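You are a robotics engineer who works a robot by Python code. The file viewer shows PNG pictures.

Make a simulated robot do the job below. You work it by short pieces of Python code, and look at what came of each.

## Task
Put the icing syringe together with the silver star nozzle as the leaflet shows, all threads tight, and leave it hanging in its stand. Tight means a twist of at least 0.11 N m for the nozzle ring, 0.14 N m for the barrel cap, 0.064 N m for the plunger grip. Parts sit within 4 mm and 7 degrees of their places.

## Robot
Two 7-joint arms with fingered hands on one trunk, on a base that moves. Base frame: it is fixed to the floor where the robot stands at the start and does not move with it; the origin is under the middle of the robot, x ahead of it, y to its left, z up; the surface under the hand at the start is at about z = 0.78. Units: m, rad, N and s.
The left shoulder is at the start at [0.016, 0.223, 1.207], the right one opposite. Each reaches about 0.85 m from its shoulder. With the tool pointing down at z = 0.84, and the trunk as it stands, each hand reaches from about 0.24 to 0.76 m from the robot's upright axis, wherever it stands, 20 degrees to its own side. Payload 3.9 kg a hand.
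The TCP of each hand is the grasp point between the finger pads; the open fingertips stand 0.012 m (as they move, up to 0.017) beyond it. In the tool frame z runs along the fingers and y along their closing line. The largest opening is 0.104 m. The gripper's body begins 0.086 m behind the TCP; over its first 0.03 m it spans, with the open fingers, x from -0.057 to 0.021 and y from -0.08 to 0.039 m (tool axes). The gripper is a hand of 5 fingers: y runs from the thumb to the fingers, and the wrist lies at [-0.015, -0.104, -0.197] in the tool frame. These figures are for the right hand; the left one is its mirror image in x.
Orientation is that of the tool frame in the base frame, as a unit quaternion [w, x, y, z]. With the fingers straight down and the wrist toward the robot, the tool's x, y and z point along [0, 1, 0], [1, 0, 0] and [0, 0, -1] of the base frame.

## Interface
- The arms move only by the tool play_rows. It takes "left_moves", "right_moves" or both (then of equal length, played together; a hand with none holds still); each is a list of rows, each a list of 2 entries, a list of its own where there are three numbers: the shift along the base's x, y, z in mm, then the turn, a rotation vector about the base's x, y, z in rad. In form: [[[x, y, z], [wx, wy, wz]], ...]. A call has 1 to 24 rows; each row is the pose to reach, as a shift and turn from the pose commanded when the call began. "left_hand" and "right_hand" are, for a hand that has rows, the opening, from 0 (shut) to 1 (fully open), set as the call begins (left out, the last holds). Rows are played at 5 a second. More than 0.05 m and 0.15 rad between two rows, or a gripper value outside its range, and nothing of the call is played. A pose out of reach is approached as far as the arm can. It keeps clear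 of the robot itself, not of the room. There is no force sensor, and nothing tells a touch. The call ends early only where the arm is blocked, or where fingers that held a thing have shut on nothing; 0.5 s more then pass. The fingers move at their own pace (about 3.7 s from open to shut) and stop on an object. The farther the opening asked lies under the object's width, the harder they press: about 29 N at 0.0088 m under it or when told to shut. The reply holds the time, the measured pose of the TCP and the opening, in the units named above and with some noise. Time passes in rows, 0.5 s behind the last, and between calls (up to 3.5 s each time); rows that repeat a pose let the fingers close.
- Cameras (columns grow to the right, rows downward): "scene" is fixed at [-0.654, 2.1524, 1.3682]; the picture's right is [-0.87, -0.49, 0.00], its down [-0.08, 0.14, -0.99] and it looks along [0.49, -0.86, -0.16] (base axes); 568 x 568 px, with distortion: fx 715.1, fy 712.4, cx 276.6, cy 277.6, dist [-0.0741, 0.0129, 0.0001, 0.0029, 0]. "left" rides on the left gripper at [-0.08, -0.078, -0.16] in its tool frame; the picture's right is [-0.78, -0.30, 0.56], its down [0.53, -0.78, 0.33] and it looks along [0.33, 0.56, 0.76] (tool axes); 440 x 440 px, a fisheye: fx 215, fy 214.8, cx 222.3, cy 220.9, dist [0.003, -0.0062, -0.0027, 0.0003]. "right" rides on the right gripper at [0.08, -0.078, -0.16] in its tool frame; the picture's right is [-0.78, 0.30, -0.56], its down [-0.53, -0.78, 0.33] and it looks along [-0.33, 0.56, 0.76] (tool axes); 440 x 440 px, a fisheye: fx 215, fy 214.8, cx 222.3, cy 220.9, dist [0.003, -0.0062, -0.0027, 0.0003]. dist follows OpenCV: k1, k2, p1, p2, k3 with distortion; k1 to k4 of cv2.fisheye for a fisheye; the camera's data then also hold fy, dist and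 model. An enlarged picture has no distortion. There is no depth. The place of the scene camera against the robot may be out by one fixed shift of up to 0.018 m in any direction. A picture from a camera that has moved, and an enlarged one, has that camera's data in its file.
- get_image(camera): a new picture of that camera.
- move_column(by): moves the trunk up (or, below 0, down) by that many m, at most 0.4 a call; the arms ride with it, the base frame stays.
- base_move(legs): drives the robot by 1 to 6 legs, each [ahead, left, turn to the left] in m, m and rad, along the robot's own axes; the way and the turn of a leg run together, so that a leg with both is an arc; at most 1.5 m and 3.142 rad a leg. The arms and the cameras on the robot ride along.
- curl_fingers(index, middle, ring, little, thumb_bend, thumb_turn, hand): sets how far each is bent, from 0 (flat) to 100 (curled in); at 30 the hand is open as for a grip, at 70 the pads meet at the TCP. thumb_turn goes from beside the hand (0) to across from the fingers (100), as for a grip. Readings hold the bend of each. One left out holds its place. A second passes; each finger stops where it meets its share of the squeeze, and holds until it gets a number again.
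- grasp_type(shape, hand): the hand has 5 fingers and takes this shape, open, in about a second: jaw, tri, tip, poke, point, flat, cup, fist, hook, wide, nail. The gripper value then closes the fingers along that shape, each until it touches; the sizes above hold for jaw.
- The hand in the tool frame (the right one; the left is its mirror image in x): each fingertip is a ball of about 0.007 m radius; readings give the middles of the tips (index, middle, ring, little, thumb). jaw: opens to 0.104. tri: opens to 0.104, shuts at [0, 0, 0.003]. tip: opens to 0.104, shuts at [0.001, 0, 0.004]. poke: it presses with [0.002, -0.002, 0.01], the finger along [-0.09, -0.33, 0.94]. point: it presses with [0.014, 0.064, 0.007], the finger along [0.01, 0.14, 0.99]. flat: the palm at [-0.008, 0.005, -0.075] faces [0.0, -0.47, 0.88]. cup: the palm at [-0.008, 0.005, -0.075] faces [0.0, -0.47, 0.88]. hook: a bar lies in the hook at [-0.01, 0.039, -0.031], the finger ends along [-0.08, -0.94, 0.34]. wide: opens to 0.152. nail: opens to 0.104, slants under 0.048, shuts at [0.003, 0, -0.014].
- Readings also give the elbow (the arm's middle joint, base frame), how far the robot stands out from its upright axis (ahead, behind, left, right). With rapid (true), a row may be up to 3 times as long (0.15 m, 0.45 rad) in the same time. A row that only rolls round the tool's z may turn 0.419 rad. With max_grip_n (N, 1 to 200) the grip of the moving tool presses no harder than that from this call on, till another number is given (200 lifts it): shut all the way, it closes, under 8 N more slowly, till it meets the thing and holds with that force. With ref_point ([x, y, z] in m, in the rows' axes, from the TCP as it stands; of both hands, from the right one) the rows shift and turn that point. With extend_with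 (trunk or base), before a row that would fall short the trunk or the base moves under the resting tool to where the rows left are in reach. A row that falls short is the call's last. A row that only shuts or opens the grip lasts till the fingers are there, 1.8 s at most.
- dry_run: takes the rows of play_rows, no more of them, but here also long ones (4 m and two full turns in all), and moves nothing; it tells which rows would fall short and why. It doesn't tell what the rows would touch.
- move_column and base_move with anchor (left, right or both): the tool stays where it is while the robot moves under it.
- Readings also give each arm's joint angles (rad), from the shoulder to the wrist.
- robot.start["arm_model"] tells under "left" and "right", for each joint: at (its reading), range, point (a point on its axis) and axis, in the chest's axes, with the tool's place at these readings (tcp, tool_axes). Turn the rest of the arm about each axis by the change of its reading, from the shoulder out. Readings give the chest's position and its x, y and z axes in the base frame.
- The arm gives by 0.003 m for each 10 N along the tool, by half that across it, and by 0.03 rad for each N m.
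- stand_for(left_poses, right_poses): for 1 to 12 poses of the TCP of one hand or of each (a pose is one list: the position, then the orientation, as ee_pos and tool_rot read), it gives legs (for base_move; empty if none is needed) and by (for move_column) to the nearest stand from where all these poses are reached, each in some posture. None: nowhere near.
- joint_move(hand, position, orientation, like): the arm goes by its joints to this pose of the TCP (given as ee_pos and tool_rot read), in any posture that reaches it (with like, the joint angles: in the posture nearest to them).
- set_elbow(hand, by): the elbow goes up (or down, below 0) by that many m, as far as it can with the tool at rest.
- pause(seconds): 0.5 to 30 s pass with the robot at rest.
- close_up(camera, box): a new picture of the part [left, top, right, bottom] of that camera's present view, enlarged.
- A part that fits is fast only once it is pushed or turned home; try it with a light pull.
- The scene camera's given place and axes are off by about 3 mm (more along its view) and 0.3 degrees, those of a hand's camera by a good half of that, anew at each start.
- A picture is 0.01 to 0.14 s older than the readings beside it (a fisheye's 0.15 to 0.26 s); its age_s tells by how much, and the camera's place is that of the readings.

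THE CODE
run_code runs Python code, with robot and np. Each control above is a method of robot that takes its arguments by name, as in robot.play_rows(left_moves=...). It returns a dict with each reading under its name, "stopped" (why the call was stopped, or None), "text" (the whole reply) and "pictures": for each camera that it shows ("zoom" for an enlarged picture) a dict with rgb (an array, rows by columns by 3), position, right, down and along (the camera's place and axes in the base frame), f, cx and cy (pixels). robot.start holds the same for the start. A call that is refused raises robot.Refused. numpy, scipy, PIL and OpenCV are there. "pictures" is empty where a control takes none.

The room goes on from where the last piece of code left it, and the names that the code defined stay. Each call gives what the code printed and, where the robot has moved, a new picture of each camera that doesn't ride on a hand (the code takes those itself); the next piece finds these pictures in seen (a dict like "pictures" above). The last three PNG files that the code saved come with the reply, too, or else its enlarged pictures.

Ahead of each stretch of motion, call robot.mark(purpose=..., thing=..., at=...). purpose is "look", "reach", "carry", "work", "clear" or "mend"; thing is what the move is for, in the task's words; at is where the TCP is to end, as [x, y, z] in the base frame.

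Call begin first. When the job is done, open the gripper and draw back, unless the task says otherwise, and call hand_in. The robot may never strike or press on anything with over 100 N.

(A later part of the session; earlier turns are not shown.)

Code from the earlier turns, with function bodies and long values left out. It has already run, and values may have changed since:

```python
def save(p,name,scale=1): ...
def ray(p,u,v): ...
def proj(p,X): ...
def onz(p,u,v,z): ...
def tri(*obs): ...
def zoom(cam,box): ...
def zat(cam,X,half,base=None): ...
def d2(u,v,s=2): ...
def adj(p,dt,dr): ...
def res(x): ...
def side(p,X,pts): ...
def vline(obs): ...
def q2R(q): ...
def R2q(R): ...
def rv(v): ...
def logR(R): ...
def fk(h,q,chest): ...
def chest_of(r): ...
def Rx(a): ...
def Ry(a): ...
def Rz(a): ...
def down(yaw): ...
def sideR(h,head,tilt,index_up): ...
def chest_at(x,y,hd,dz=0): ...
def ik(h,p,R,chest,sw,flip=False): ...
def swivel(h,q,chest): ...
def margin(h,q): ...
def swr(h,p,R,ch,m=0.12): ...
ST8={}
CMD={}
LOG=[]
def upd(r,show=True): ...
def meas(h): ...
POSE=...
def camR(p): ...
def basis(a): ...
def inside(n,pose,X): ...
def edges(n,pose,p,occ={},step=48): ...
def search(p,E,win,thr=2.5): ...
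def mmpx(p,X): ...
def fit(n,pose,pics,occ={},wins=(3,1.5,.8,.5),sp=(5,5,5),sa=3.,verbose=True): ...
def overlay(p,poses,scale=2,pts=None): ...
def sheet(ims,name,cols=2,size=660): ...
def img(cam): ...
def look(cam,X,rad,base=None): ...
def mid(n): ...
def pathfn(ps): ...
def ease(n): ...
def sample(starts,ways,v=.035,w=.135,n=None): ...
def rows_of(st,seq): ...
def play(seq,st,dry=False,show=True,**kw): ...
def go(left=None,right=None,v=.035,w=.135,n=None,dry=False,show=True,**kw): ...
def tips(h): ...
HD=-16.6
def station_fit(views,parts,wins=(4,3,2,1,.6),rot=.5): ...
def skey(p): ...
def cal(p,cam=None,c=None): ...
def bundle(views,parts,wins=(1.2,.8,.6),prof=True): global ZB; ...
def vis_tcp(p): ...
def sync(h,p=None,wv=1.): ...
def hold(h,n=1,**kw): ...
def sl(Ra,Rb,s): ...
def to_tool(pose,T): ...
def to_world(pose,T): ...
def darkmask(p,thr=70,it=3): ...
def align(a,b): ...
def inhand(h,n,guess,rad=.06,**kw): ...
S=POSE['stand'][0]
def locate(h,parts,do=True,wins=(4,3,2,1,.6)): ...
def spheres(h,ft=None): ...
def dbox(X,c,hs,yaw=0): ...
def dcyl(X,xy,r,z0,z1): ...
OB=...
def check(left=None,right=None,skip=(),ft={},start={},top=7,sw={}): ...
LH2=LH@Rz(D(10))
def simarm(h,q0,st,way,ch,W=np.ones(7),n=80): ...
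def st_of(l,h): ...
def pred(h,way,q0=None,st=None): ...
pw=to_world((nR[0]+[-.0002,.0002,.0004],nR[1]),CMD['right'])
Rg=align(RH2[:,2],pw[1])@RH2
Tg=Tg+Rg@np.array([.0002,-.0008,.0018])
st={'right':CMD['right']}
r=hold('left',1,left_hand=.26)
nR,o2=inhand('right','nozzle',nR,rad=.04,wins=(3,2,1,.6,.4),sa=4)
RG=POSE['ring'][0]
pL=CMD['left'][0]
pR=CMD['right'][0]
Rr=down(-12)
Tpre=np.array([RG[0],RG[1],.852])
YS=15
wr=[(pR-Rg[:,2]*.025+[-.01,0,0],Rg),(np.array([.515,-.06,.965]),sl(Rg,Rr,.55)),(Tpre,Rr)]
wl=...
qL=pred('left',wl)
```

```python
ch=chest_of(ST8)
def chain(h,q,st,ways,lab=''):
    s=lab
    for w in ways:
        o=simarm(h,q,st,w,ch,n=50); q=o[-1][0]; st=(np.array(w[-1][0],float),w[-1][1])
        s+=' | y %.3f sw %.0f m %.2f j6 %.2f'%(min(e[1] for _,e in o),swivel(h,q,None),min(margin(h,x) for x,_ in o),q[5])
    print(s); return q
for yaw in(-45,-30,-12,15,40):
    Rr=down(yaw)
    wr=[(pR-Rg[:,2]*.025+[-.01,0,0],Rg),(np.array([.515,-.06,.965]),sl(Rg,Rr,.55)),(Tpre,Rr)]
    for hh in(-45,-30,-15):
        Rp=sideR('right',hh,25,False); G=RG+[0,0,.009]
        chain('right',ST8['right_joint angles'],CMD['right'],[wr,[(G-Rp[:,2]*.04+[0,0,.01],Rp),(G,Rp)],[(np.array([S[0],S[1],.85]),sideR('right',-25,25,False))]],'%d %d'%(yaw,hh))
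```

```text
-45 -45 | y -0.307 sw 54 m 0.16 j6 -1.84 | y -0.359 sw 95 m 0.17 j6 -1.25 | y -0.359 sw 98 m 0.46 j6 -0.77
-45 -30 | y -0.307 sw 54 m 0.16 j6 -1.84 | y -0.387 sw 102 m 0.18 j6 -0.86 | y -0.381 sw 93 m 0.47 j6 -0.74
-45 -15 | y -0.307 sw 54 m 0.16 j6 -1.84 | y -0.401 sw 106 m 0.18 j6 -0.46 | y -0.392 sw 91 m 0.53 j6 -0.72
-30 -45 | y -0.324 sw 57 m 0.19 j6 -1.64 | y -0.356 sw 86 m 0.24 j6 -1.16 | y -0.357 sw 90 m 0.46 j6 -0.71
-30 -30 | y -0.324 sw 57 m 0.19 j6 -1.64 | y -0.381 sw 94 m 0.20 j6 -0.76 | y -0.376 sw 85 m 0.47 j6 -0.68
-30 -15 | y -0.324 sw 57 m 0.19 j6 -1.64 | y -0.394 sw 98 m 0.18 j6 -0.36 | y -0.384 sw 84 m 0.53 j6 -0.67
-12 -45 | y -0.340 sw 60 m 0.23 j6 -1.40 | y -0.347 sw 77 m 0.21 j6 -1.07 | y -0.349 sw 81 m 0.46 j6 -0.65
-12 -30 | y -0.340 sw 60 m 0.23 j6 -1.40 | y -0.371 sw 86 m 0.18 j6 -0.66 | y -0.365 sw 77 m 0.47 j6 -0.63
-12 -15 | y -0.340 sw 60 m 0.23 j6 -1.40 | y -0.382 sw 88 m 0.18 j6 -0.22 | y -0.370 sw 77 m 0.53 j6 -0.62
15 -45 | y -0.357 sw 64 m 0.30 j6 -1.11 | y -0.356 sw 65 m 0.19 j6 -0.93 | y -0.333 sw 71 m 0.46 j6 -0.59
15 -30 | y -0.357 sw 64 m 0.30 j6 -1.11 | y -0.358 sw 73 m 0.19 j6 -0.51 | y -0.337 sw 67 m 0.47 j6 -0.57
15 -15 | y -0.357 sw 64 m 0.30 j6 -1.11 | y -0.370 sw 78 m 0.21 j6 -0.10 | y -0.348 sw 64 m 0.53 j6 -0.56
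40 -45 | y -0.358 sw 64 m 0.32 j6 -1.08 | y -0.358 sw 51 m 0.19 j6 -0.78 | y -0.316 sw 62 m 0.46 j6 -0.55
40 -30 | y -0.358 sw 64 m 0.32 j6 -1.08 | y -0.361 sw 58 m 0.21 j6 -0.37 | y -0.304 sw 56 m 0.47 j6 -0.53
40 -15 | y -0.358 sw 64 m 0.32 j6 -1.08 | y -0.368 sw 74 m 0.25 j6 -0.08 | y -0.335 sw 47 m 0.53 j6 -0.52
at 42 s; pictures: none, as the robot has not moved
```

```python
for yaw in(-30,-20):
  for sw0 in(20,30,40):
    Rr=down(yaw); q0,e0=ik('right',Tpre,Rr,ch,sw0); print(yaw,sw0,q0.round(2),e0)
    for hh in(-45,-35):
        Rp=sideR('right',hh,25,False); G=RG+[0,0,.009]
        chain('right',q0,(Tpre,Rr),[[(G-Rp[:,2]*.04+[0,0,.01],Rp),(G,Rp)],[(np.array([S[0],S[1],.85]),sideR('right',-28,25,False))]],'   %d'%(hh))
FT={'right':[[.001,.03,.004],[-.011,.075,.002],[-.03,.078,-.002],[-.046,.074,-.02],[0,-.031,.003]]}
for hh in(-45,-35):
  for tl in(22,26,30):
    Rp=sideR('right',hh,tl,False); G=RG+[0,0,.0085]-Rp[:,2]*.0035
    check(right=[(G,Rp)],start={'right':(G-Rp[:,2]*.03,Rp),'left':wl[-1]},ft=FT,skip=('ring',),top=4)
    C,rr,nm=spheres('right',FT['right']); X=C@Rp.T+G; d=OB['board'](X)-rr; print('    ',[(nm[j],round(d[j]*1e3,1)) for j in d.argsort()[:9]])
for hh in(-35,-25,-15):
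  for tl in(22,26,30):
    Rp=sideR('right',hh,tl,False); G=np.array([S[0],S[1],.872])-Rp[:,2]*.0035
    check(right=[(G,Rp)],start={'right':(G-[0,0,.022],Rp),'left':(np.array([S[0],S[1],.977]),down(-30))},ft=FT,skip=('ring','neck'),top=6)
```

```text
-30 20 [ 0.16  0.27 -0.39  2.16 -0.09 -1.68  0.65] [ 0.1516 -0.1859  0.8955]
   -45 | y -0.315 sw 61 m 0.25 j6 -0.88 | y -0.319 sw 65 m 0.47 j6 -0.64
   -35 | y -0.333 sw 68 m 0.22 j6 -0.63 | y -0.329 sw 64 m 0.47 j6 -0.63
-30 30 [ 0.23  0.4  -0.51  2.16  0.   -1.68  0.81] [ 0.1571 -0.2289  0.9127]
   -45 | y -0.331 sw 68 m 0.25 j6 -0.95 | y -0.331 sw 71 m 0.47 j6 -0.66
   -35 | y -0.348 sw 75 m 0.22 j6 -0.70 | y -0.344 sw 69 m 0.47 j6 -0.65
-30 40 [ 0.32  0.53 -0.64  2.16  0.09 -1.68  0.97] [ 0.1663 -0.2683  0.9362]
   -45 | y -0.343 sw 74 m 0.25 j6 -1.02 | y -0.343 sw 76 m 0.47 j6 -0.69
   -35 | y -0.360 sw 81 m 0.22 j6 -0.77 | y -0.356 sw 74 m 0.47 j6 -0.68
-20 20 [ 0.13  0.28 -0.33  2.18  0.03 -1.6   0.47] [ 0.1427 -0.1883  0.8953]
   -45 | y -0.298 sw 54 m 0.23 j6 -0.81 | y -0.310 sw 61 m 0.47 j6 -0.62
   -35 | y -0.314 sw 61 m 0.21 j6 -0.56 | y -0.312 sw 59 m 0.47 j6 -0.61
-20 30 [ 0.19  0.42 -0.44  2.18  0.11 -1.59  0.63] [ 0.1456 -0.2317  0.9126]
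   -45 | y -0.317 sw 62 m 0.23 j6 -0.89 | y -0.321 sw 66 m 0.47 j6 -0.64
   -35 | y -0.334 sw 68 m 0.21 j6 -0.63 | y -0.330 sw 64 m 0.47 j6 -0.63
-20 40 [ 0.28  0.55 -0.57  2.18  0.18 -1.57  0.79] [ 0.1525 -0.2716  0.9361]
   -45 | y -0.332 sw 69 m 0.23 j6 -0.96 | y -0.332 sw 71 m 0.47 j6 -0.67
   -35 | y -0.349 sw 75 m 0.21 j6 -0.70 | y -0.345 sw 69 m 0.47 j6 -0.65
R board -0 (tip0 @1.00); R sbase 4 (tip1 @1.00); R table 11 (tip0 @1.00); R neck 49 (tip2 @1.00)
     [('tip0', np.float64(-0.1)), ('tip4', np.float64(0.7)), ('mid0', np.float64(2.1)), ('prox0', np.float64(4.6)), ('thumbip', np.float64(5.3)), ('prox0', np.float64(7.4)), ('thumbp', np.float64(10.3)), ('prox0', np.float64(10.6)), ('tip1', np.float64(11.8))]
R board -0 (tip0 @1.00); R sbase 4 (tip1 @1.00); R table 11 (tip0 @1.00); R neck 48 (tip3 @1.00)
     [('tip0', np.float64(-0.1)), ('tip4', np.float64(0.7)), ('mid0', np.float64(3.2)), ('prox0', np.float64(6.6)), ('thumbip', np.float64(6.6)), ('prox0', np.float64(10.2)), ('tip1', np.float64(11.5)), ('thumbp', np.float64(12.9)), ('prox0', np.float64(14.5))]
R board -0 (tip0 @1.00); R sbase 3 (tip1 @1.00); R table 11 (tip0 @1.00); R neck 45 (tip3 @1.00)
     [('tip0', np.float64(-0.1)), ('tip4', np.float64(0.8)), ('mid0', np.float64(4.1)), ('thumbip', np.float64(8.0)), ('prox0', np.float64(8.6)), ('tip1', np.float64(11.3)), ('prox0', np.float64(13.0)), ('thumbp', np.float64(15.4)), ('prox0', np.float64(18.2))]
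R board -0 (tip0 @1.00); R table 11 (tip0 @1.00); R sbase 12 (tip1 @1.00); R cap 44 (tip4 @1.00)
     [('tip0', np.float64(-0.1)), ('tip4', np.float64(0.7)), ('mid0', np.float64(2.1)), ('prox0', np.float64(4.6)), ('thumbip', np.float64(5.3)), ('prox0', np.float64(7.4)), ('thumbp', np.float64(10.3)), ('prox0', np.float64(10.6)), ('tip1', np.float64(11.8))]
R board -0 (tip0 @1.00); R table 11 (tip0 @1.00); R sbase 12 (tip1 @1.00); R cap 44 (tip4 @1.00)
     [('tip0', np.float64(-0.1)), ('tip4', np.float64(0.7)), ('mid0', np.float64(3.2)), ('prox0', np.float64(6.6)), ('thumbip', np.float64(6.6)), ('prox0', np.float64(10.2)), ('tip1', np.float64(11.5)), ('thumbp', np.float64(12.9)), ('prox0', np.float64(14.5))]
R board -0 (tip0 @1.00); R table 11 (tip0 @1.00); R sbase 11 (tip1 @1.00); R cap 44 (tip4 @1.00)
     [('tip0', np.float64(-0.1)), ('tip4', np.float64(0.8)), ('mid0', np.float64(4.1)), ('thumbip', np.float64(8.0)), ('prox0', np.float64(8.6)), ('tip1', np.float64(11.3)), ('prox0', np.float64(13.0)), ('thumbp', np.float64(15.4)), ('prox0', np.float64(18.2))]
R barrel 10 (thumbip @1.00); R sring 16 (knuckle @1.00); R post 27 (tip0 @0.25); R board 29 (cam @0.25); B  33 (tip4/palm2 @1.00); R table 35 (cam @0.25)
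R barrel 9 (thumbip @1.00); R sring 12 (knuckle @1.00); B  26 (tip4/palm2 @1.00); R post 27 (tip0 @0.25); R sbase 39 (tip0 @0.25); R sarm 40 (prox3 @1.00)
R sring 7 (knuckle @1.00); R barrel 9 (thumbip @1.00); B  19 (tip4/palm2 @1.00); R post 27 (tip0 @0.25); R sarm 36 (prox3 @1.00); R sbase 39 (tip0 @0.25)
R barrel 10 (thumbip @1.00); R sring 16 (knuckle @1.00); B  31 (tip4/knuckle @1.00); R post 32 (tip0 @0.25); R board 32 (cam @0.25); R table 36 (cam @0.25)
R barrel 9 (thumbip @1.00); R sring 12 (knuckle @1.00); B  26 (tip4/knuckle @1.00); R post 32 (tip0 @0.25); R sbase 39 (tip0 @0.25); R board 44 (cam @0.25)
R sring 7 (knuckle @1.00); R barrel 9 (thumbip @1.00); B  19 (tip4/palm2 @1.00); R post 32 (tip0 @0.25); R sbase 39 (tip0 @0.25); R sarm 41 (prox3 @1.00)
R barrel 10 (thumbip @1.00); R sring 16 (knuckle @1.00); B  30 (tip4/knuckle @1.00); R board 31 (cam @0.25); R table 36 (cam @0.25); R post 37 (tip0 @0.25)
R barrel 9 (thumbip @1.00); R sring 12 (knuckle @1.00); B  24 (tip4/knuckle @1.00); R post 37 (tip0 @0.25); R sbase 39 (tip0 @0.25); R board 43 (cam @0.25)
R sring 7 (knuckle @1.00); R barrel 9 (thumbip @1.00); B  19 (tip4/knuckle @1.00); R post 37 (tip0 @0.25); R sbase 39 (tip0 @0.25); R sarm 45 (prox3 @1.00)
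at 42 s; pictures: none, as the robot has not moved
```

```python
Rr=down(-22); YS=5
wr=[(pR-Rg[:,2]*.025+[-.01,0,0],Rg),(np.array([.52,-.055,.965]),sl(Rg,Rr,.55)),(Tpre,Rr)]
wl=[(pL-LH2[:,2]*.025+[0,0,.005],LH2),(np.array([.61,.09,1.03]),sl(LH2,down(HD),.65)),(np.array([S[0],S[1],1.015]),down(YS))]
check(wl,wr,sw={'right':55}); d=go(wl,wr,dry=True)
robot.mark(purpose='carry',thing='silver star nozzle',at=[float(RG[0]),float(RG[1]),.822])
r=go(wl,wr,left_hand=.58)
print(r['text'][r['text'].find('left joints'):])
nR,o2=inhand('right','nozzle',nR,rad=.04,wins=(3,2,1,.6,.4),sa=4)
sheet([o2,overlay(img('right'),{k:POSE[k] for k in('ring','cap','stand')}),img('left'),look('scene',[.5,-.15,.9],.2)],'a.png')
```

```text
B  9 (tip0/tip0 @0.01); R wall 21 (elbow @0.59); L barrel 25 (tip4 @1.00); R ring 31 (tip0 @1.00); R sring 33 (prox0 @0.67); L sring 40 (tip4 @1.00); R barrel 40 (prox0 @0.62)
21 rows: every row is in reach
left fingertips at the last pose, as now bent (base frame): [[0.639, -0.109, 1.01], [0.638, -0.091, 1.01], [0.609, -0.077, 1.07], [0.606, -0.067, 1.076], [0.597, -0.104, 1.011]]
right fingertips at the last pose, as now bent (base frame): [[0.512, -0.152, 0.846], [0.508, -0.17, 0.846], [0.486, -0.178, 0.914], [0.481, -0.188, 0.919], [0.487, -0.151, 0.847]]
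L [0.6162, -0.1029, 1.0138] w 0.0589 q [1.506, -0.052, -1.454, 1.415, 0.827, -1.812, 1.719] el [0.5444, 0.2046, 1.1813] sw 82
R [0.4996, -0.1567, 0.8507] w 0.0071 q [0.497, 0.74, -0.89, 2.19, 0.264, -1.538, 1.119] el [0.1769, -0.3289, 0.9895] sw 58
  left err mm [-2.3 -1.2 -1.2] deg [-0.08 -0.08 -0.06] rows 21
  right err mm [-2.2  0.2 -1.3] deg [ 0.03 -0.25 -0.27] rows 21
left joints allow a turn about the tool's z of: [2.793, -0.873]
right joints allow a turn about the tool's z of: [0.524, -3.316]
trunk travel left (down, up): [-0.321, 0.07]
robot x, y, heading: [0.1624, 0.1265, -0.294]
stands out: [0.562, 0.354, 0.279, 0.511]
chest position: [0.1413, 0.1293, 1.208]
chest axes: [[0.9581, -0.2858, -0.0201], [0.2859, 0.9582, 0.0015], [0.0189, -0.0072, 0.9998]]
nozzle o [ 0.5007 -0.1561  0.8574] a [ 0.0219  0.0156 -0.9996] n [119] rms 0.40 d mm [ 0.6204 -0.037  -0.1358]
  in right [ 0.1148  0.9871 -5.8051] [0.0198 0.0129 0.9997]
at 47 s; pictures: scene, a.png
```

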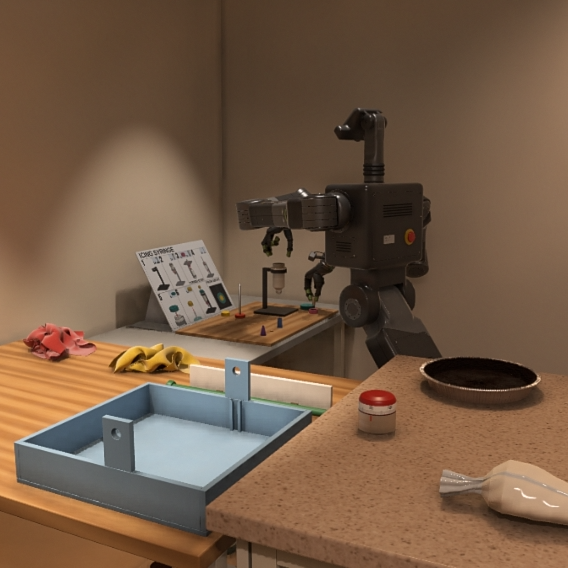

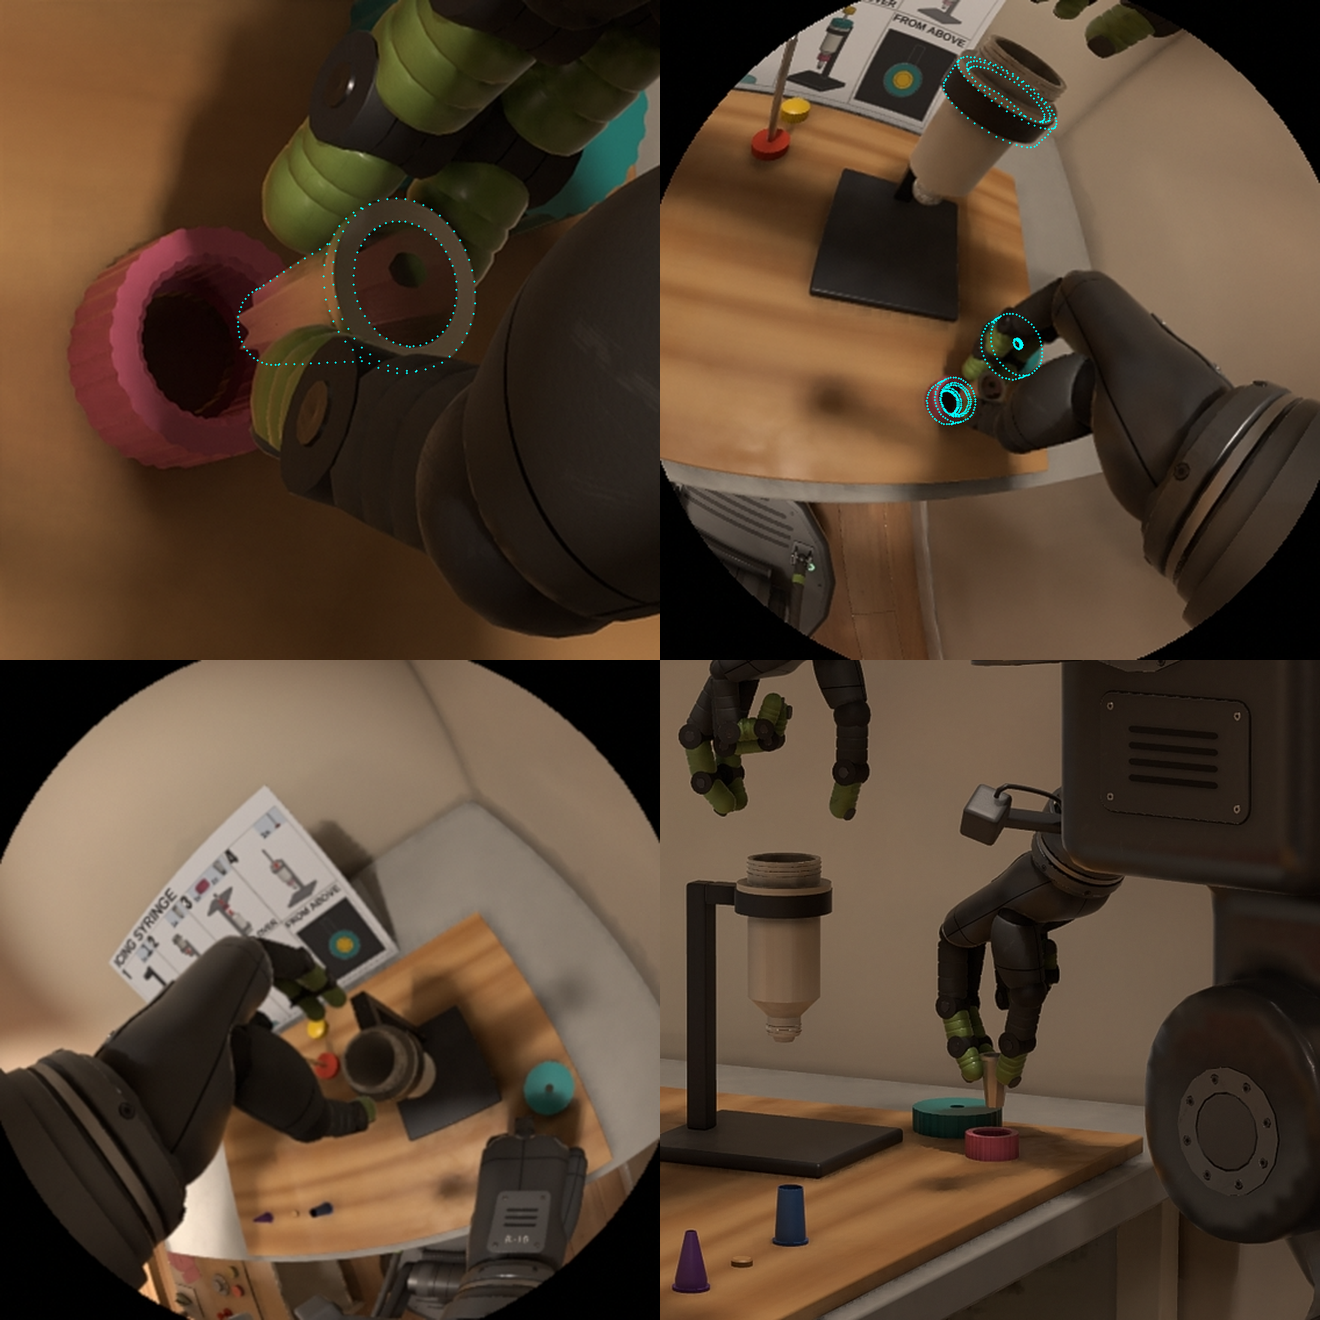

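```python
r=robot.set_elbow(hand='right',by=-0.092); upd(r); print(r['t'])
TR,v1=locate('right',['ring','stand','plunger','grip'])
nR,o2=inhand('right','nozzle',nR,rad=.04,wins=(2,1,.6,.4),sa=2)
POSE['nozzle']=to_world(nR,TR); print(POSE['nozzle'],POSE['nozzle'][0]+POSE['nozzle'][1]*.0322)
c=look('scene',RG+[0,0,.035],.05)
sheet([overlay(v1[0],POSE),overlay(c,POSE)],'a.png',size=800)
```

```text
L [0.616, -0.1028, 1.0137] w 0.0589 q [1.508, -0.054, -1.454, 1.414, 0.827, -1.813, 1.717] el [0.5449, 0.2049, 1.1844] sw 82
R [0.4992, -0.1567, 0.8506] w 0.0062 q [0.145, 0.321, -0.382, 2.192, 0.017, -1.62, 0.569] el [0.1441, -0.2014, 0.8947] sw 23
48.9
right [ 0.459  -0.0531  1.0126] world dt [-1.0185 -0.7247 -0.449 ] dr [ 0.8624 -0.413  -0.5641] rms 0.5517518051157928
  true-cmd mm [-3.3  0.5 -1. ] deg [ 0.25 -0.1  -0.26] true-reading [-0.7  0.3  0.4]
nozzle o [ 0.4994 -0.1563  0.8572] a [ 0.0126  0.0144 -0.9998] n [118] rms 0.39 d mm [-0.0698  0.4273  0.3483]
  in right [ 0.4854  0.7606 -6.1517] [0.0135 0.0063 0.9999]
(array([ 0.4994, -0.1563,  0.8572]), array([ 0.0126,  0.0144, -0.9998])) [ 0.4998 -0.1558  0.825 ]
at 49 s; pictures: scene, a.png
```

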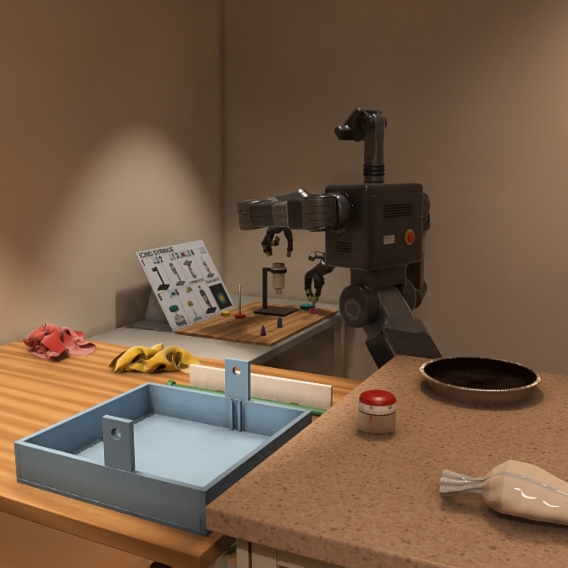

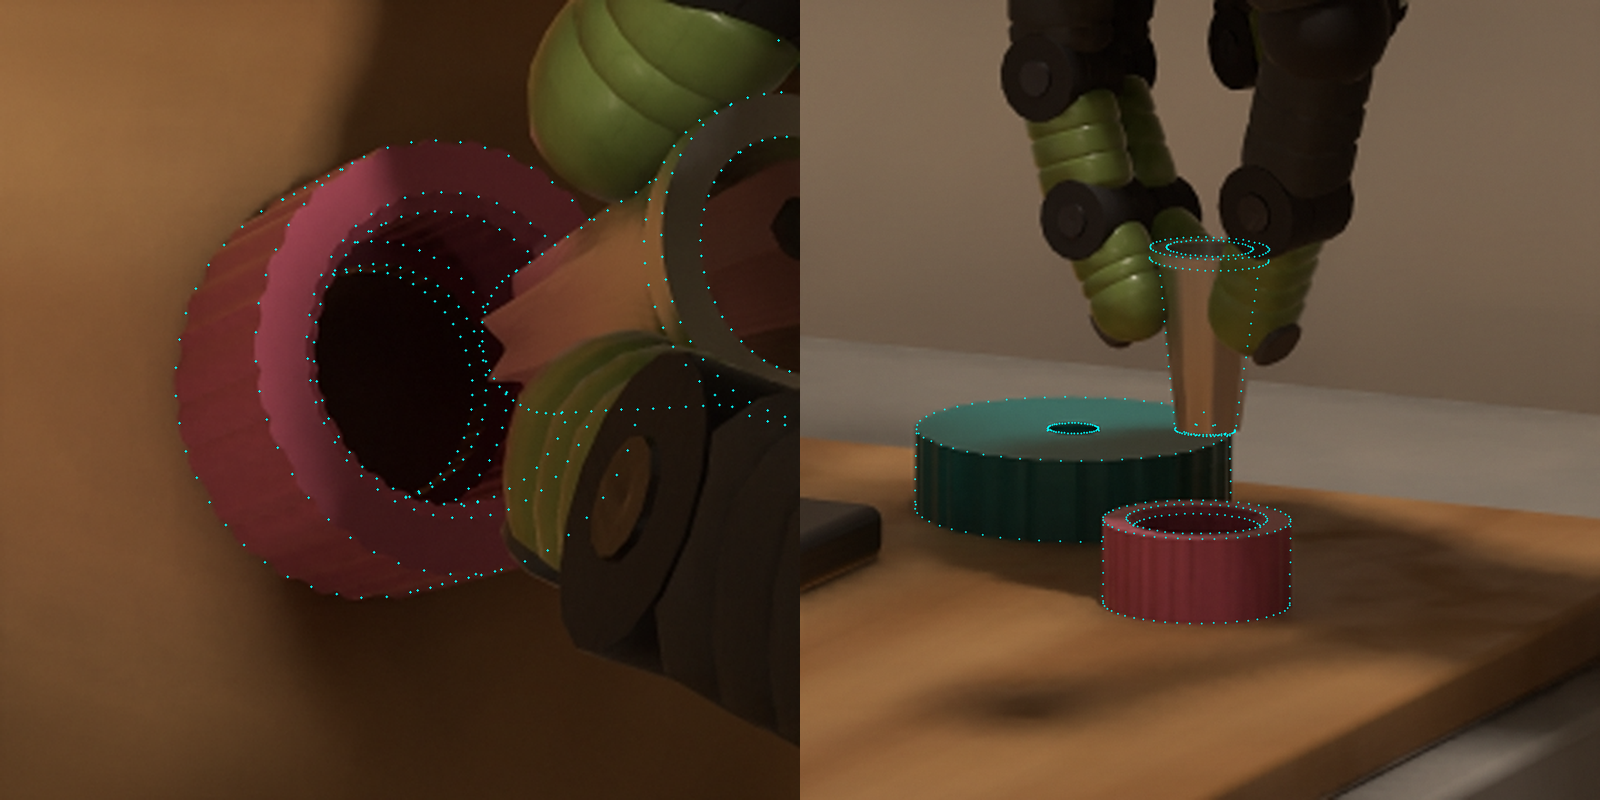

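```python
Rn=align(POSE['nozzle'][1],[0,0,-1])@CMD['right'][1]; Rtrue=align(POSE['nozzle'][1],[0,0,-1])@TR[1]
Te=RG+[0,0,.0022+.0322]-Rtrue@nR[0]
robot.mark(purpose='carry',thing='silver star nozzle',at=Te.tolist())
r=go(right=[(Te+[0,0,.016],Rn),(Te,Rn)],v=.009)
c1=look('scene',RG+[0,0,.02],.05)
robot.mark(purpose='clear',thing='silver star nozzle',at=Te.tolist())
r=hold('right',1,right_hand=.5)
c2=look('scene',RG+[0,0,.02],.05); b=look('right',RG+[0,0,.015],.04)
sheet([c1,c2,b],'a.png',cols=3,size=520)
```

```text
L [0.6159, -0.1027, 1.0136] w 0.0589 q [1.508, -0.054, -1.454, 1.414, 0.827, -1.813, 1.717] el [0.5449, 0.2049, 1.1844] sw 82
R [0.5028, -0.1567, 0.8212] w 0.0062 q [0.117, 0.319, -0.407, 2.119, -0.017, -1.536, 0.579] el [0.1353, -0.1966, 0.8968] sw 23
  right err mm [ 2.   0.4 -0.9] deg [ 0.12 -0.09 -0.18] rows 5
right t 52.3 w 0.0519 [49.0, 50.0, 95.0, 97.0, 50.0, 100.0] [[0.0081, 0.0329, 0.0051], [-0.0087, 0.0327, 0.0041], [-0.0251, -0.0072, -0.055], [-0.0362, -0.0084, -0.0619], [-0.0001, -0.0338, 0.0031]] [0.5033, -0.1566, 0.8212]
at 52 s; pictures: scene, a.png
```

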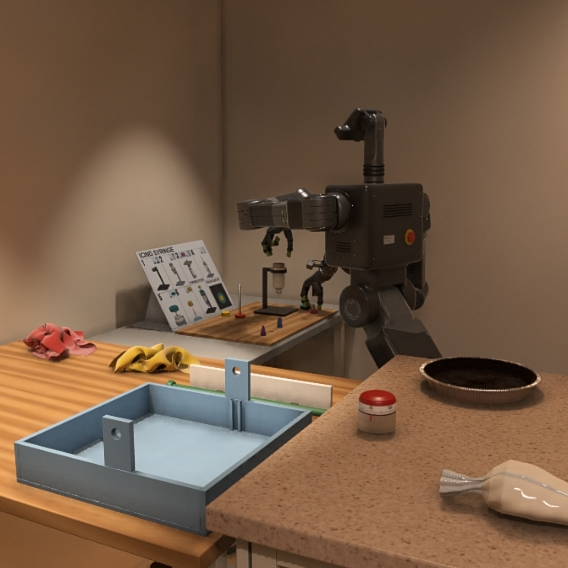

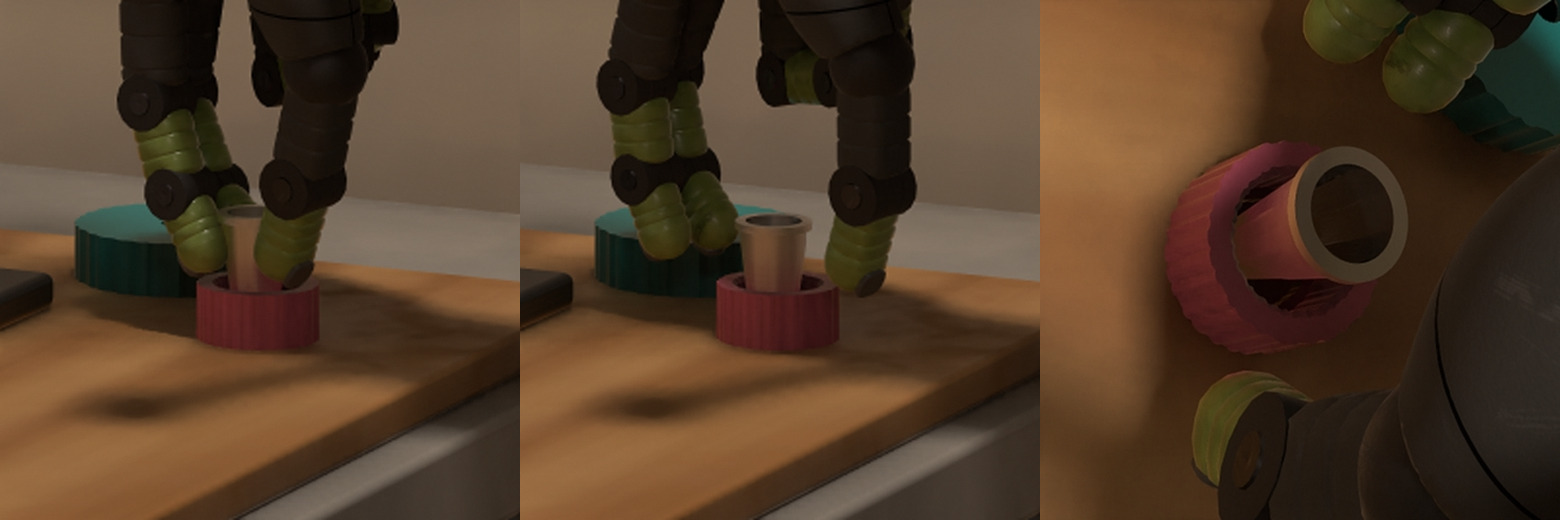

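```python
OB['nozzle']=lambda X:dcyl(X,RG,.012,.79,.827)
Rp=sideR('right',-33,26,False); G=RG+[0,0,.0095]-Rp[:,2]*.0035
pre=G-Rp[:,2]*.028+[0,0,.022]
wr=[(CMD['right'][0]+[0,0,.028],sl(CMD['right'][1],Rp,.06)),(np.array([.49,-.15,.85]),sl(CMD['right'][1],Rp,.55)),(pre,Rp)]
check(right=wr,sw={'right':55}); go(right=wr,dry=True); q=pred('right',wr)
```

```text
R ring 13 (tip0 @0.02); R nozzle 13 (tip0 @0.02); R cap 16 (tip1 @0.02); R board 20 (tip0 @0.02); R sbase 30 (mid0 @0.02); R table 30 (tip0 @0.02); R wall 38 (elbow @0.09)
15 rows: every row is in reach
right fingertips at the last pose, as now bent (base frame): [[0.498, -0.114, 0.83], [0.504, -0.118, 0.845], [0.443, -0.127, 0.885], [0.442, -0.127, 0.898], [0.463, -0.172, 0.837]]
   [ 0.15  0.37 -0.47  2.19 -0.04 -1.56  0.49] [ 0.139 -0.217  0.902] sw 26 m 0.32
   [ 0.13  0.45 -0.55  2.23 -0.1  -1.45  0.41] [ 0.124 -0.235  0.91 ] sw 31 m 0.29
   [ 0.1   0.53 -0.63  2.26 -0.17 -1.33  0.33] [ 0.109 -0.254  0.919] sw 36 m 0.26
   [ 0.08  0.61 -0.71  2.28 -0.25 -1.21  0.25] [ 0.094 -0.273  0.931] sw 41 m 0.24
   [ 0.06  0.69 -0.77  2.28 -0.33 -1.08  0.18] [ 0.082 -0.292  0.946] sw 46 m 0.23
   [ 0.05  0.77 -0.83  2.27 -0.42 -0.94  0.11] [ 0.071 -0.309  0.961] sw 52 m 0.24
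   [ 0.04  0.84 -0.88  2.25 -0.53 -0.8   0.05] [ 0.063 -0.324  0.977] sw 59 m 0.26
   [ 0.03  0.9  -0.92  2.22 -0.62 -0.67  0.01] [ 0.058 -0.336  0.99 ] sw 65 m 0.29
at 52 s; pictures: scene
```

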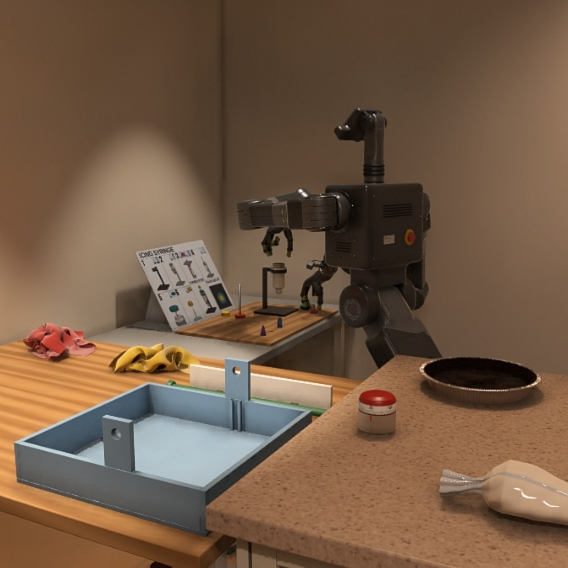

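```python
robot.mark(purpose='reach',thing='nozzle ring',at=G.tolist())
r=go(right=wr)
r=robot.grasp_type(shape='tip',hand='right'); upd(r,False); print(r['t'],r['right_bend'],r['right_fingertips'])
r=robot.curl_fingers(hand='right',index=48,thumb_bend=48,middle=28,ring=28,little=28); upd(r,False); print(r['t'],r['right_bend'],r['right_fingertips'],r['right_shape'])
sheet([look('scene',RG+[0,0,.04],.12),img('right'),look('left',RG+[0,0,.03],.12)],'a.png',cols=3,size=600)
```

```text
L [0.6157, -0.1025, 1.0139] w 0.0589 q [1.51, -0.051, -1.452, 1.417, 0.829, -1.815, 1.717] el [0.5416, 0.2071, 1.1838] sw 82
R [0.4804, -0.1407, 0.8389] w 0.0518 q [0.031, 0.906, -0.915, 2.227, -0.623, -0.677, 0.005] el [0.0591, -0.3379, 0.9892] sw 66
  right err mm [ 2.4  0.8 -0.3] deg [-0.19  0.06 -0.01] rows 15
56.7 [30.0, 92.0, 95.0, 96.0, 31.0, 97.0] [[0.0014, 0.0592, 0.0021], [-0.0105, -0.0029, -0.0454], [-0.0251, -0.0072, -0.055], [-0.0362, -0.0084, -0.0619], [0.0001, -0.0591, 0.0021]]
58.1 [32.0, 88.0, 90.0, 92.0, 30.0, 96.0] [[0.0074, 0.0548, 0.0048], [-0.0113, -0.0007, -0.0389], [-0.0269, -0.006, -0.048], [-0.0381, -0.0085, -0.0546], [0.0013, -0.0593, 0.0021]] fingers
at 58 s; pictures: scene, a.png
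```

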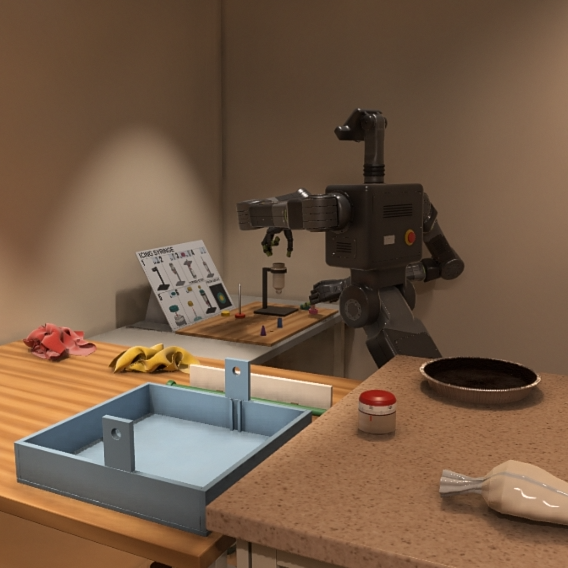

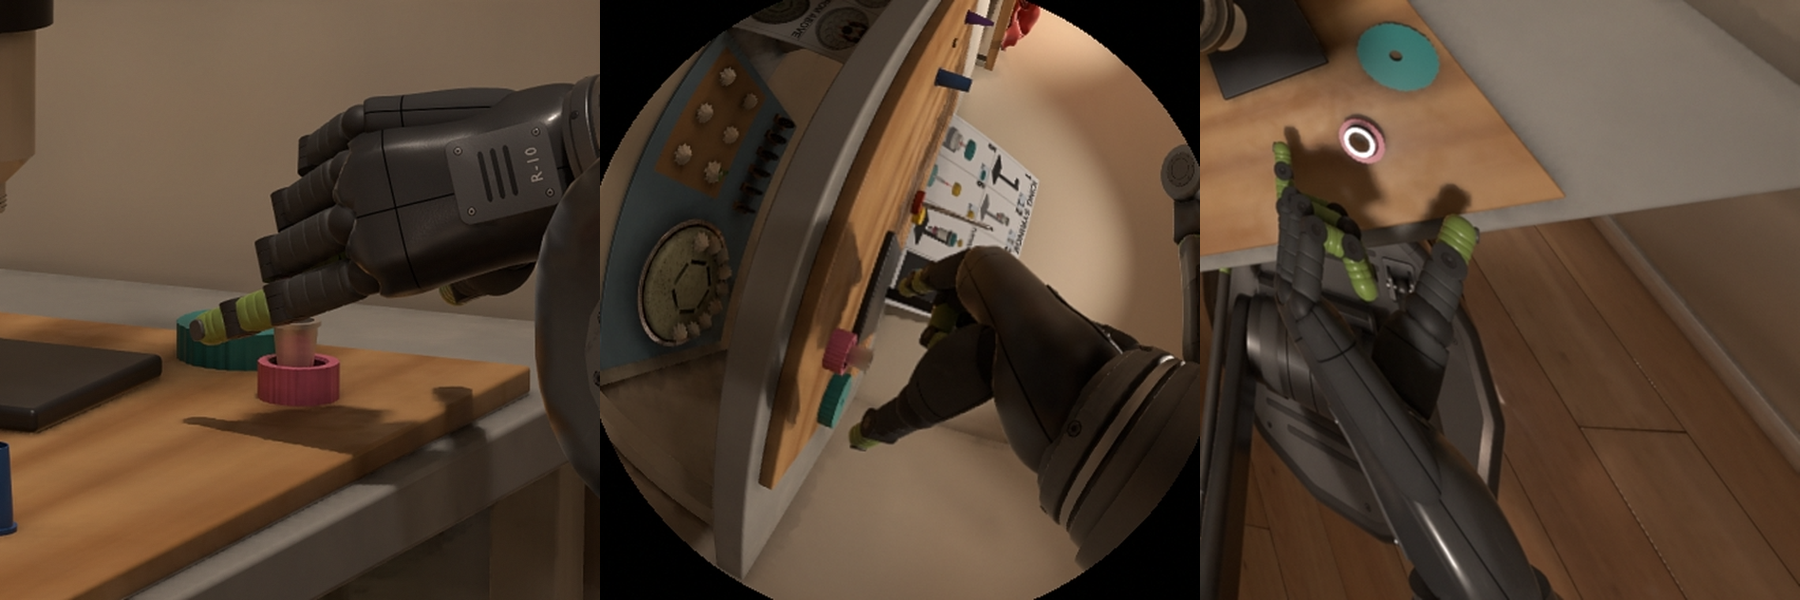

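```python
def ftnow(h):
    r=robot.dry_run(**{h+'_moves':[[[0,0,0],[0,0,0]]]}); X=np.array([v for k,v in r.items() if 'fingertips' in k][0]); p,R=meas(h); return (X-p)@R
print(ftnow('right')); print(LOG[-1]['text'])
```

```text
[[ 0.0069  0.0538  0.0042]
 [-0.01   -0.0024 -0.039 ]
 [-0.0269 -0.0073 -0.0476]
 [-0.0381 -0.0092 -0.0544]
 [ 0.0007 -0.0599  0.0026]]
t: 58.1
left_ee_pos: [0.6153, -0.1015, 1.014]
left_tool_rot: [0.001, 0.676, 0.737, 0.0]
left_grip_width: 0.0589
left_shape: tri
left_bend: [47.0, 47.0, 95.0, 96.0, 48.0, 100.0]
left_fingertips: [[-0.0097, 0.0371, 0.0038], [0.0089, 0.036, 0.0035], [0.0249, -0.0069, -0.055], [0.0357, -0.0078, -0.0625], [-0.0003, -0.0378, 0.003]]
left_joint angles: [1.51, -0.051, -1.452, 1.417, 0.829, -1.815, 1.717]
left_elbow: [0.5416, 0.2071, 1.1838]
right_ee_pos: [0.48, -0.1407, 0.8389]
right_tool_rot: [0.508, 0.242, 0.813, -0.15]
right_grip_width: 0.0993
right_shape: fingers
right_bend: [32.0, 88.0, 90.0, 92.0, 30.0, 96.0]
right_fingertips: [[0.0074, 0.0548, 0.0048], [-0.0113, -0.0007, -0.0389], [-0.0269, -0.006, -0.048], [-0.0381, -0.0085, -0.0546], [0.0013, -0.0593, 0.0021]]
right_joint angles: [0.03, 0.906, -0.913, 2.227, -0.623, -0.675, 0.009]
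right_elbow: [0.0591, -0.3379, 0.9892]
trunk travel left (down, up): [-0.321, 0.07]
robot x, y, heading: [0.1624, 0.1265, -0.294]
stands out: [0.562, 0.355, 0.278, 0.548]
chest position: [0.1405, 0.1298, 1.2057]
chest axes: [[0.9581, -0.2858, -0.0203], [0.2859, 0.9583, 0.0017], [0.019, -0.0074, 0.9998]]
at 58 s; pictures: scene
```

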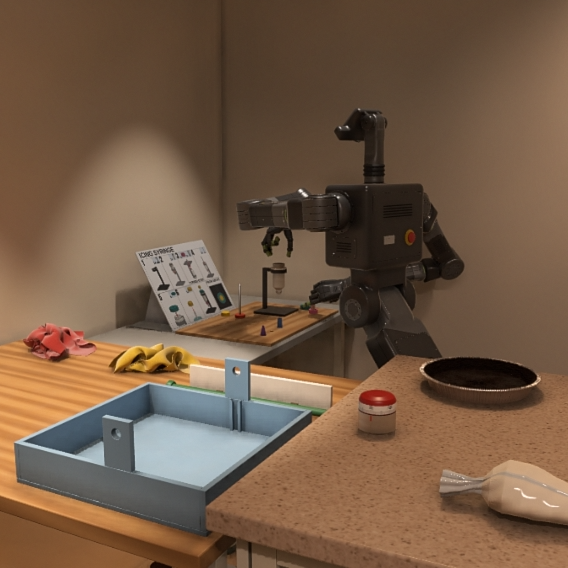

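```python
r=hold('right',1,max_grip_n=25)
r=robot.curl_fingers(hand='right',index=48,thumb_bend=48,thumb_turn=93,middle=28,ring=28,little=28); upd(r,False); print(r['t'],r['right_bend'],r['right_fingertips'],r['right_shape'])
print(ftnow('right'))
sheet([look('scene',RG+[0,0,.04],.12),look('left',RG+[0,0,.03],.12)],'a.png',cols=2,size=600)
```

```text
right t 58.8 w 0.0937 [33.0, 77.0, 80.0, 82.0, 33.0, 97.0] [[0.0074, 0.0548, 0.0048], [-0.0101, 0.0105, -0.0228], [-0.0267, 0.0015, -0.0302], [-0.0388, -0.0001, -0.0415], [0.0015, -0.0526, 0.0035]] [0.48, -0.1407, 0.8388]
60.2 [47.0, 46.0, 54.0, 67.0, 47.0, 95.0] [[0.0055, 0.0359, 0.004], [-0.0111, 0.0419, -0.0036], [-0.0271, 0.0327, -0.0086], [-0.0381, 0.0201, -0.0235], [0.0102, -0.0382, 0.0042]] fingers
[[ 0.0067  0.0349  0.0045]
 [-0.0103  0.0408 -0.004 ]
 [-0.027   0.0322 -0.0086]
 [-0.0379  0.0187 -0.0228]
 [ 0.0101 -0.0391  0.004 ]]
at 60 s; pictures: scene, a.png
```

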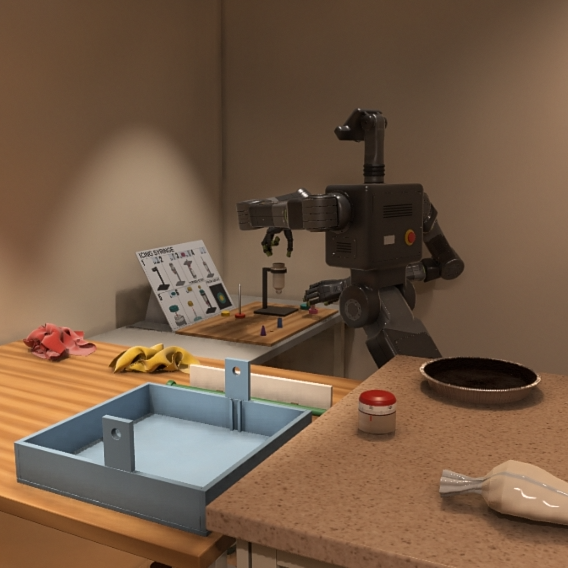

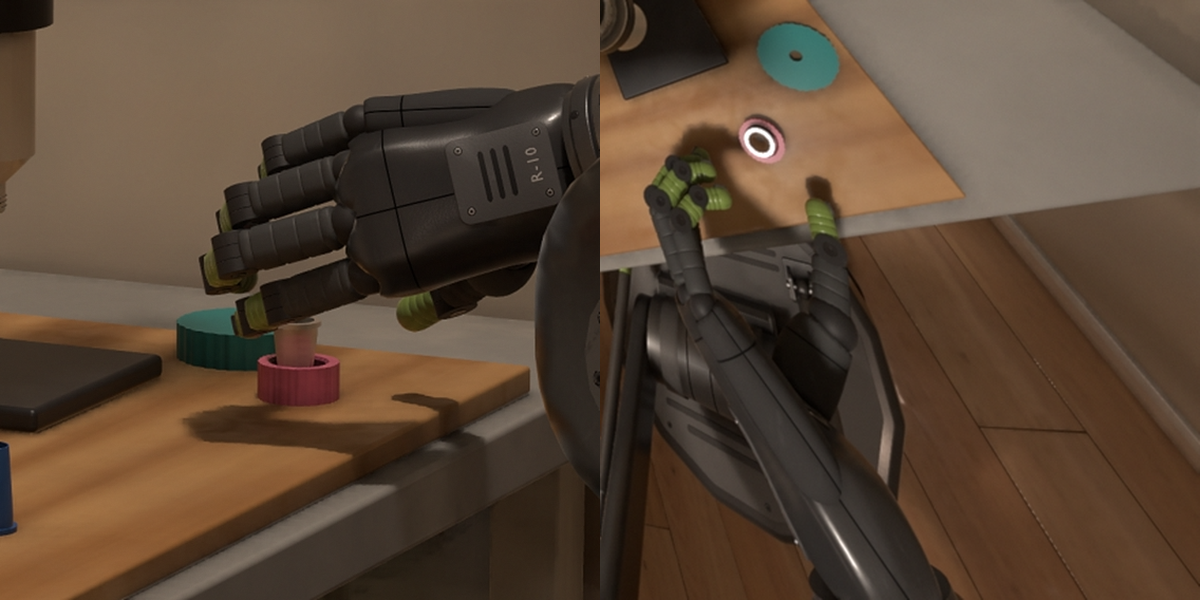

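```python
r=robot.curl_fingers(hand='right',index=50,thumb_bend=51,thumb_turn=97,middle=28,ring=28,little=28); upd(r,False); print(r['t'],r['right_bend'],r['right_fingertips'],r['right_shape'])
TL,v2=locate('left',['cap','grip','plunger','ring'])
POSE['nozzle']=(RG+[0,0,.0322],np.array([0,0,-1.]))
TR,v1=locate('right',['ring','cap','plunger'])
POSE['ring']=fit('ring',POSE['ring'],[look('scene',mid('ring'),.05),v2[3]],POSE,wins=(1,.6),sp=(1,1,.1),sa=.2)
sheet([overlay(look('scene',RG+[0,0,.03],.08),POSE,pts=np.array(ST8['right_fingertips'])@TR[1].T+TR[0]),overlay(look('left',RG+[0,0,.03],.09),POSE,pts=np.array(ST8['right_fingertips'])@TR[1].T+TR[0]),overlay(v1[0],POSE)],'a.png',cols=2,size=660)
```

```text
61.5 [50.0, 28.0, 36.0, 53.0, 47.0, 97.0] [[0.006, 0.0324, 0.0034], [-0.0111, 0.0617, 0.004], [-0.0268, 0.0532, -0.0018], [-0.0391, 0.0339, -0.0158], [0.005, -0.033, 0.004]] fingers
left [ 0.5443 -0.188   1.1753] world dt [0.5414 0.3924 0.3046] dr [0.0053 0.0038 1.2607] rms 0.540181158188783
  true-cmd mm [-1.7  0.8  0.6] deg [-0.    0.01  0.03] true-reading [1.5 0.6 1.6]
right [ 0.2863 -0.1081  0.8379] world dt [2.1036 1.1166 2.1108] dr [ 0.9627 -0.1488  0.1222] rms 0.5942314636810432
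  true-cmd mm [2.6 0.5 2.7] deg [ 0.01 -0.03 -0.05] true-reading [ 0.7 -0.2  3. ]
ring o [ 0.5018 -0.1569  0.7938] a [-0.0001  0.0004  1.    ] n [124, 153] rms 0.58 d mm [-0.0403  0.039  -0.0287]
at 62 s; pictures: scene, a.png
```

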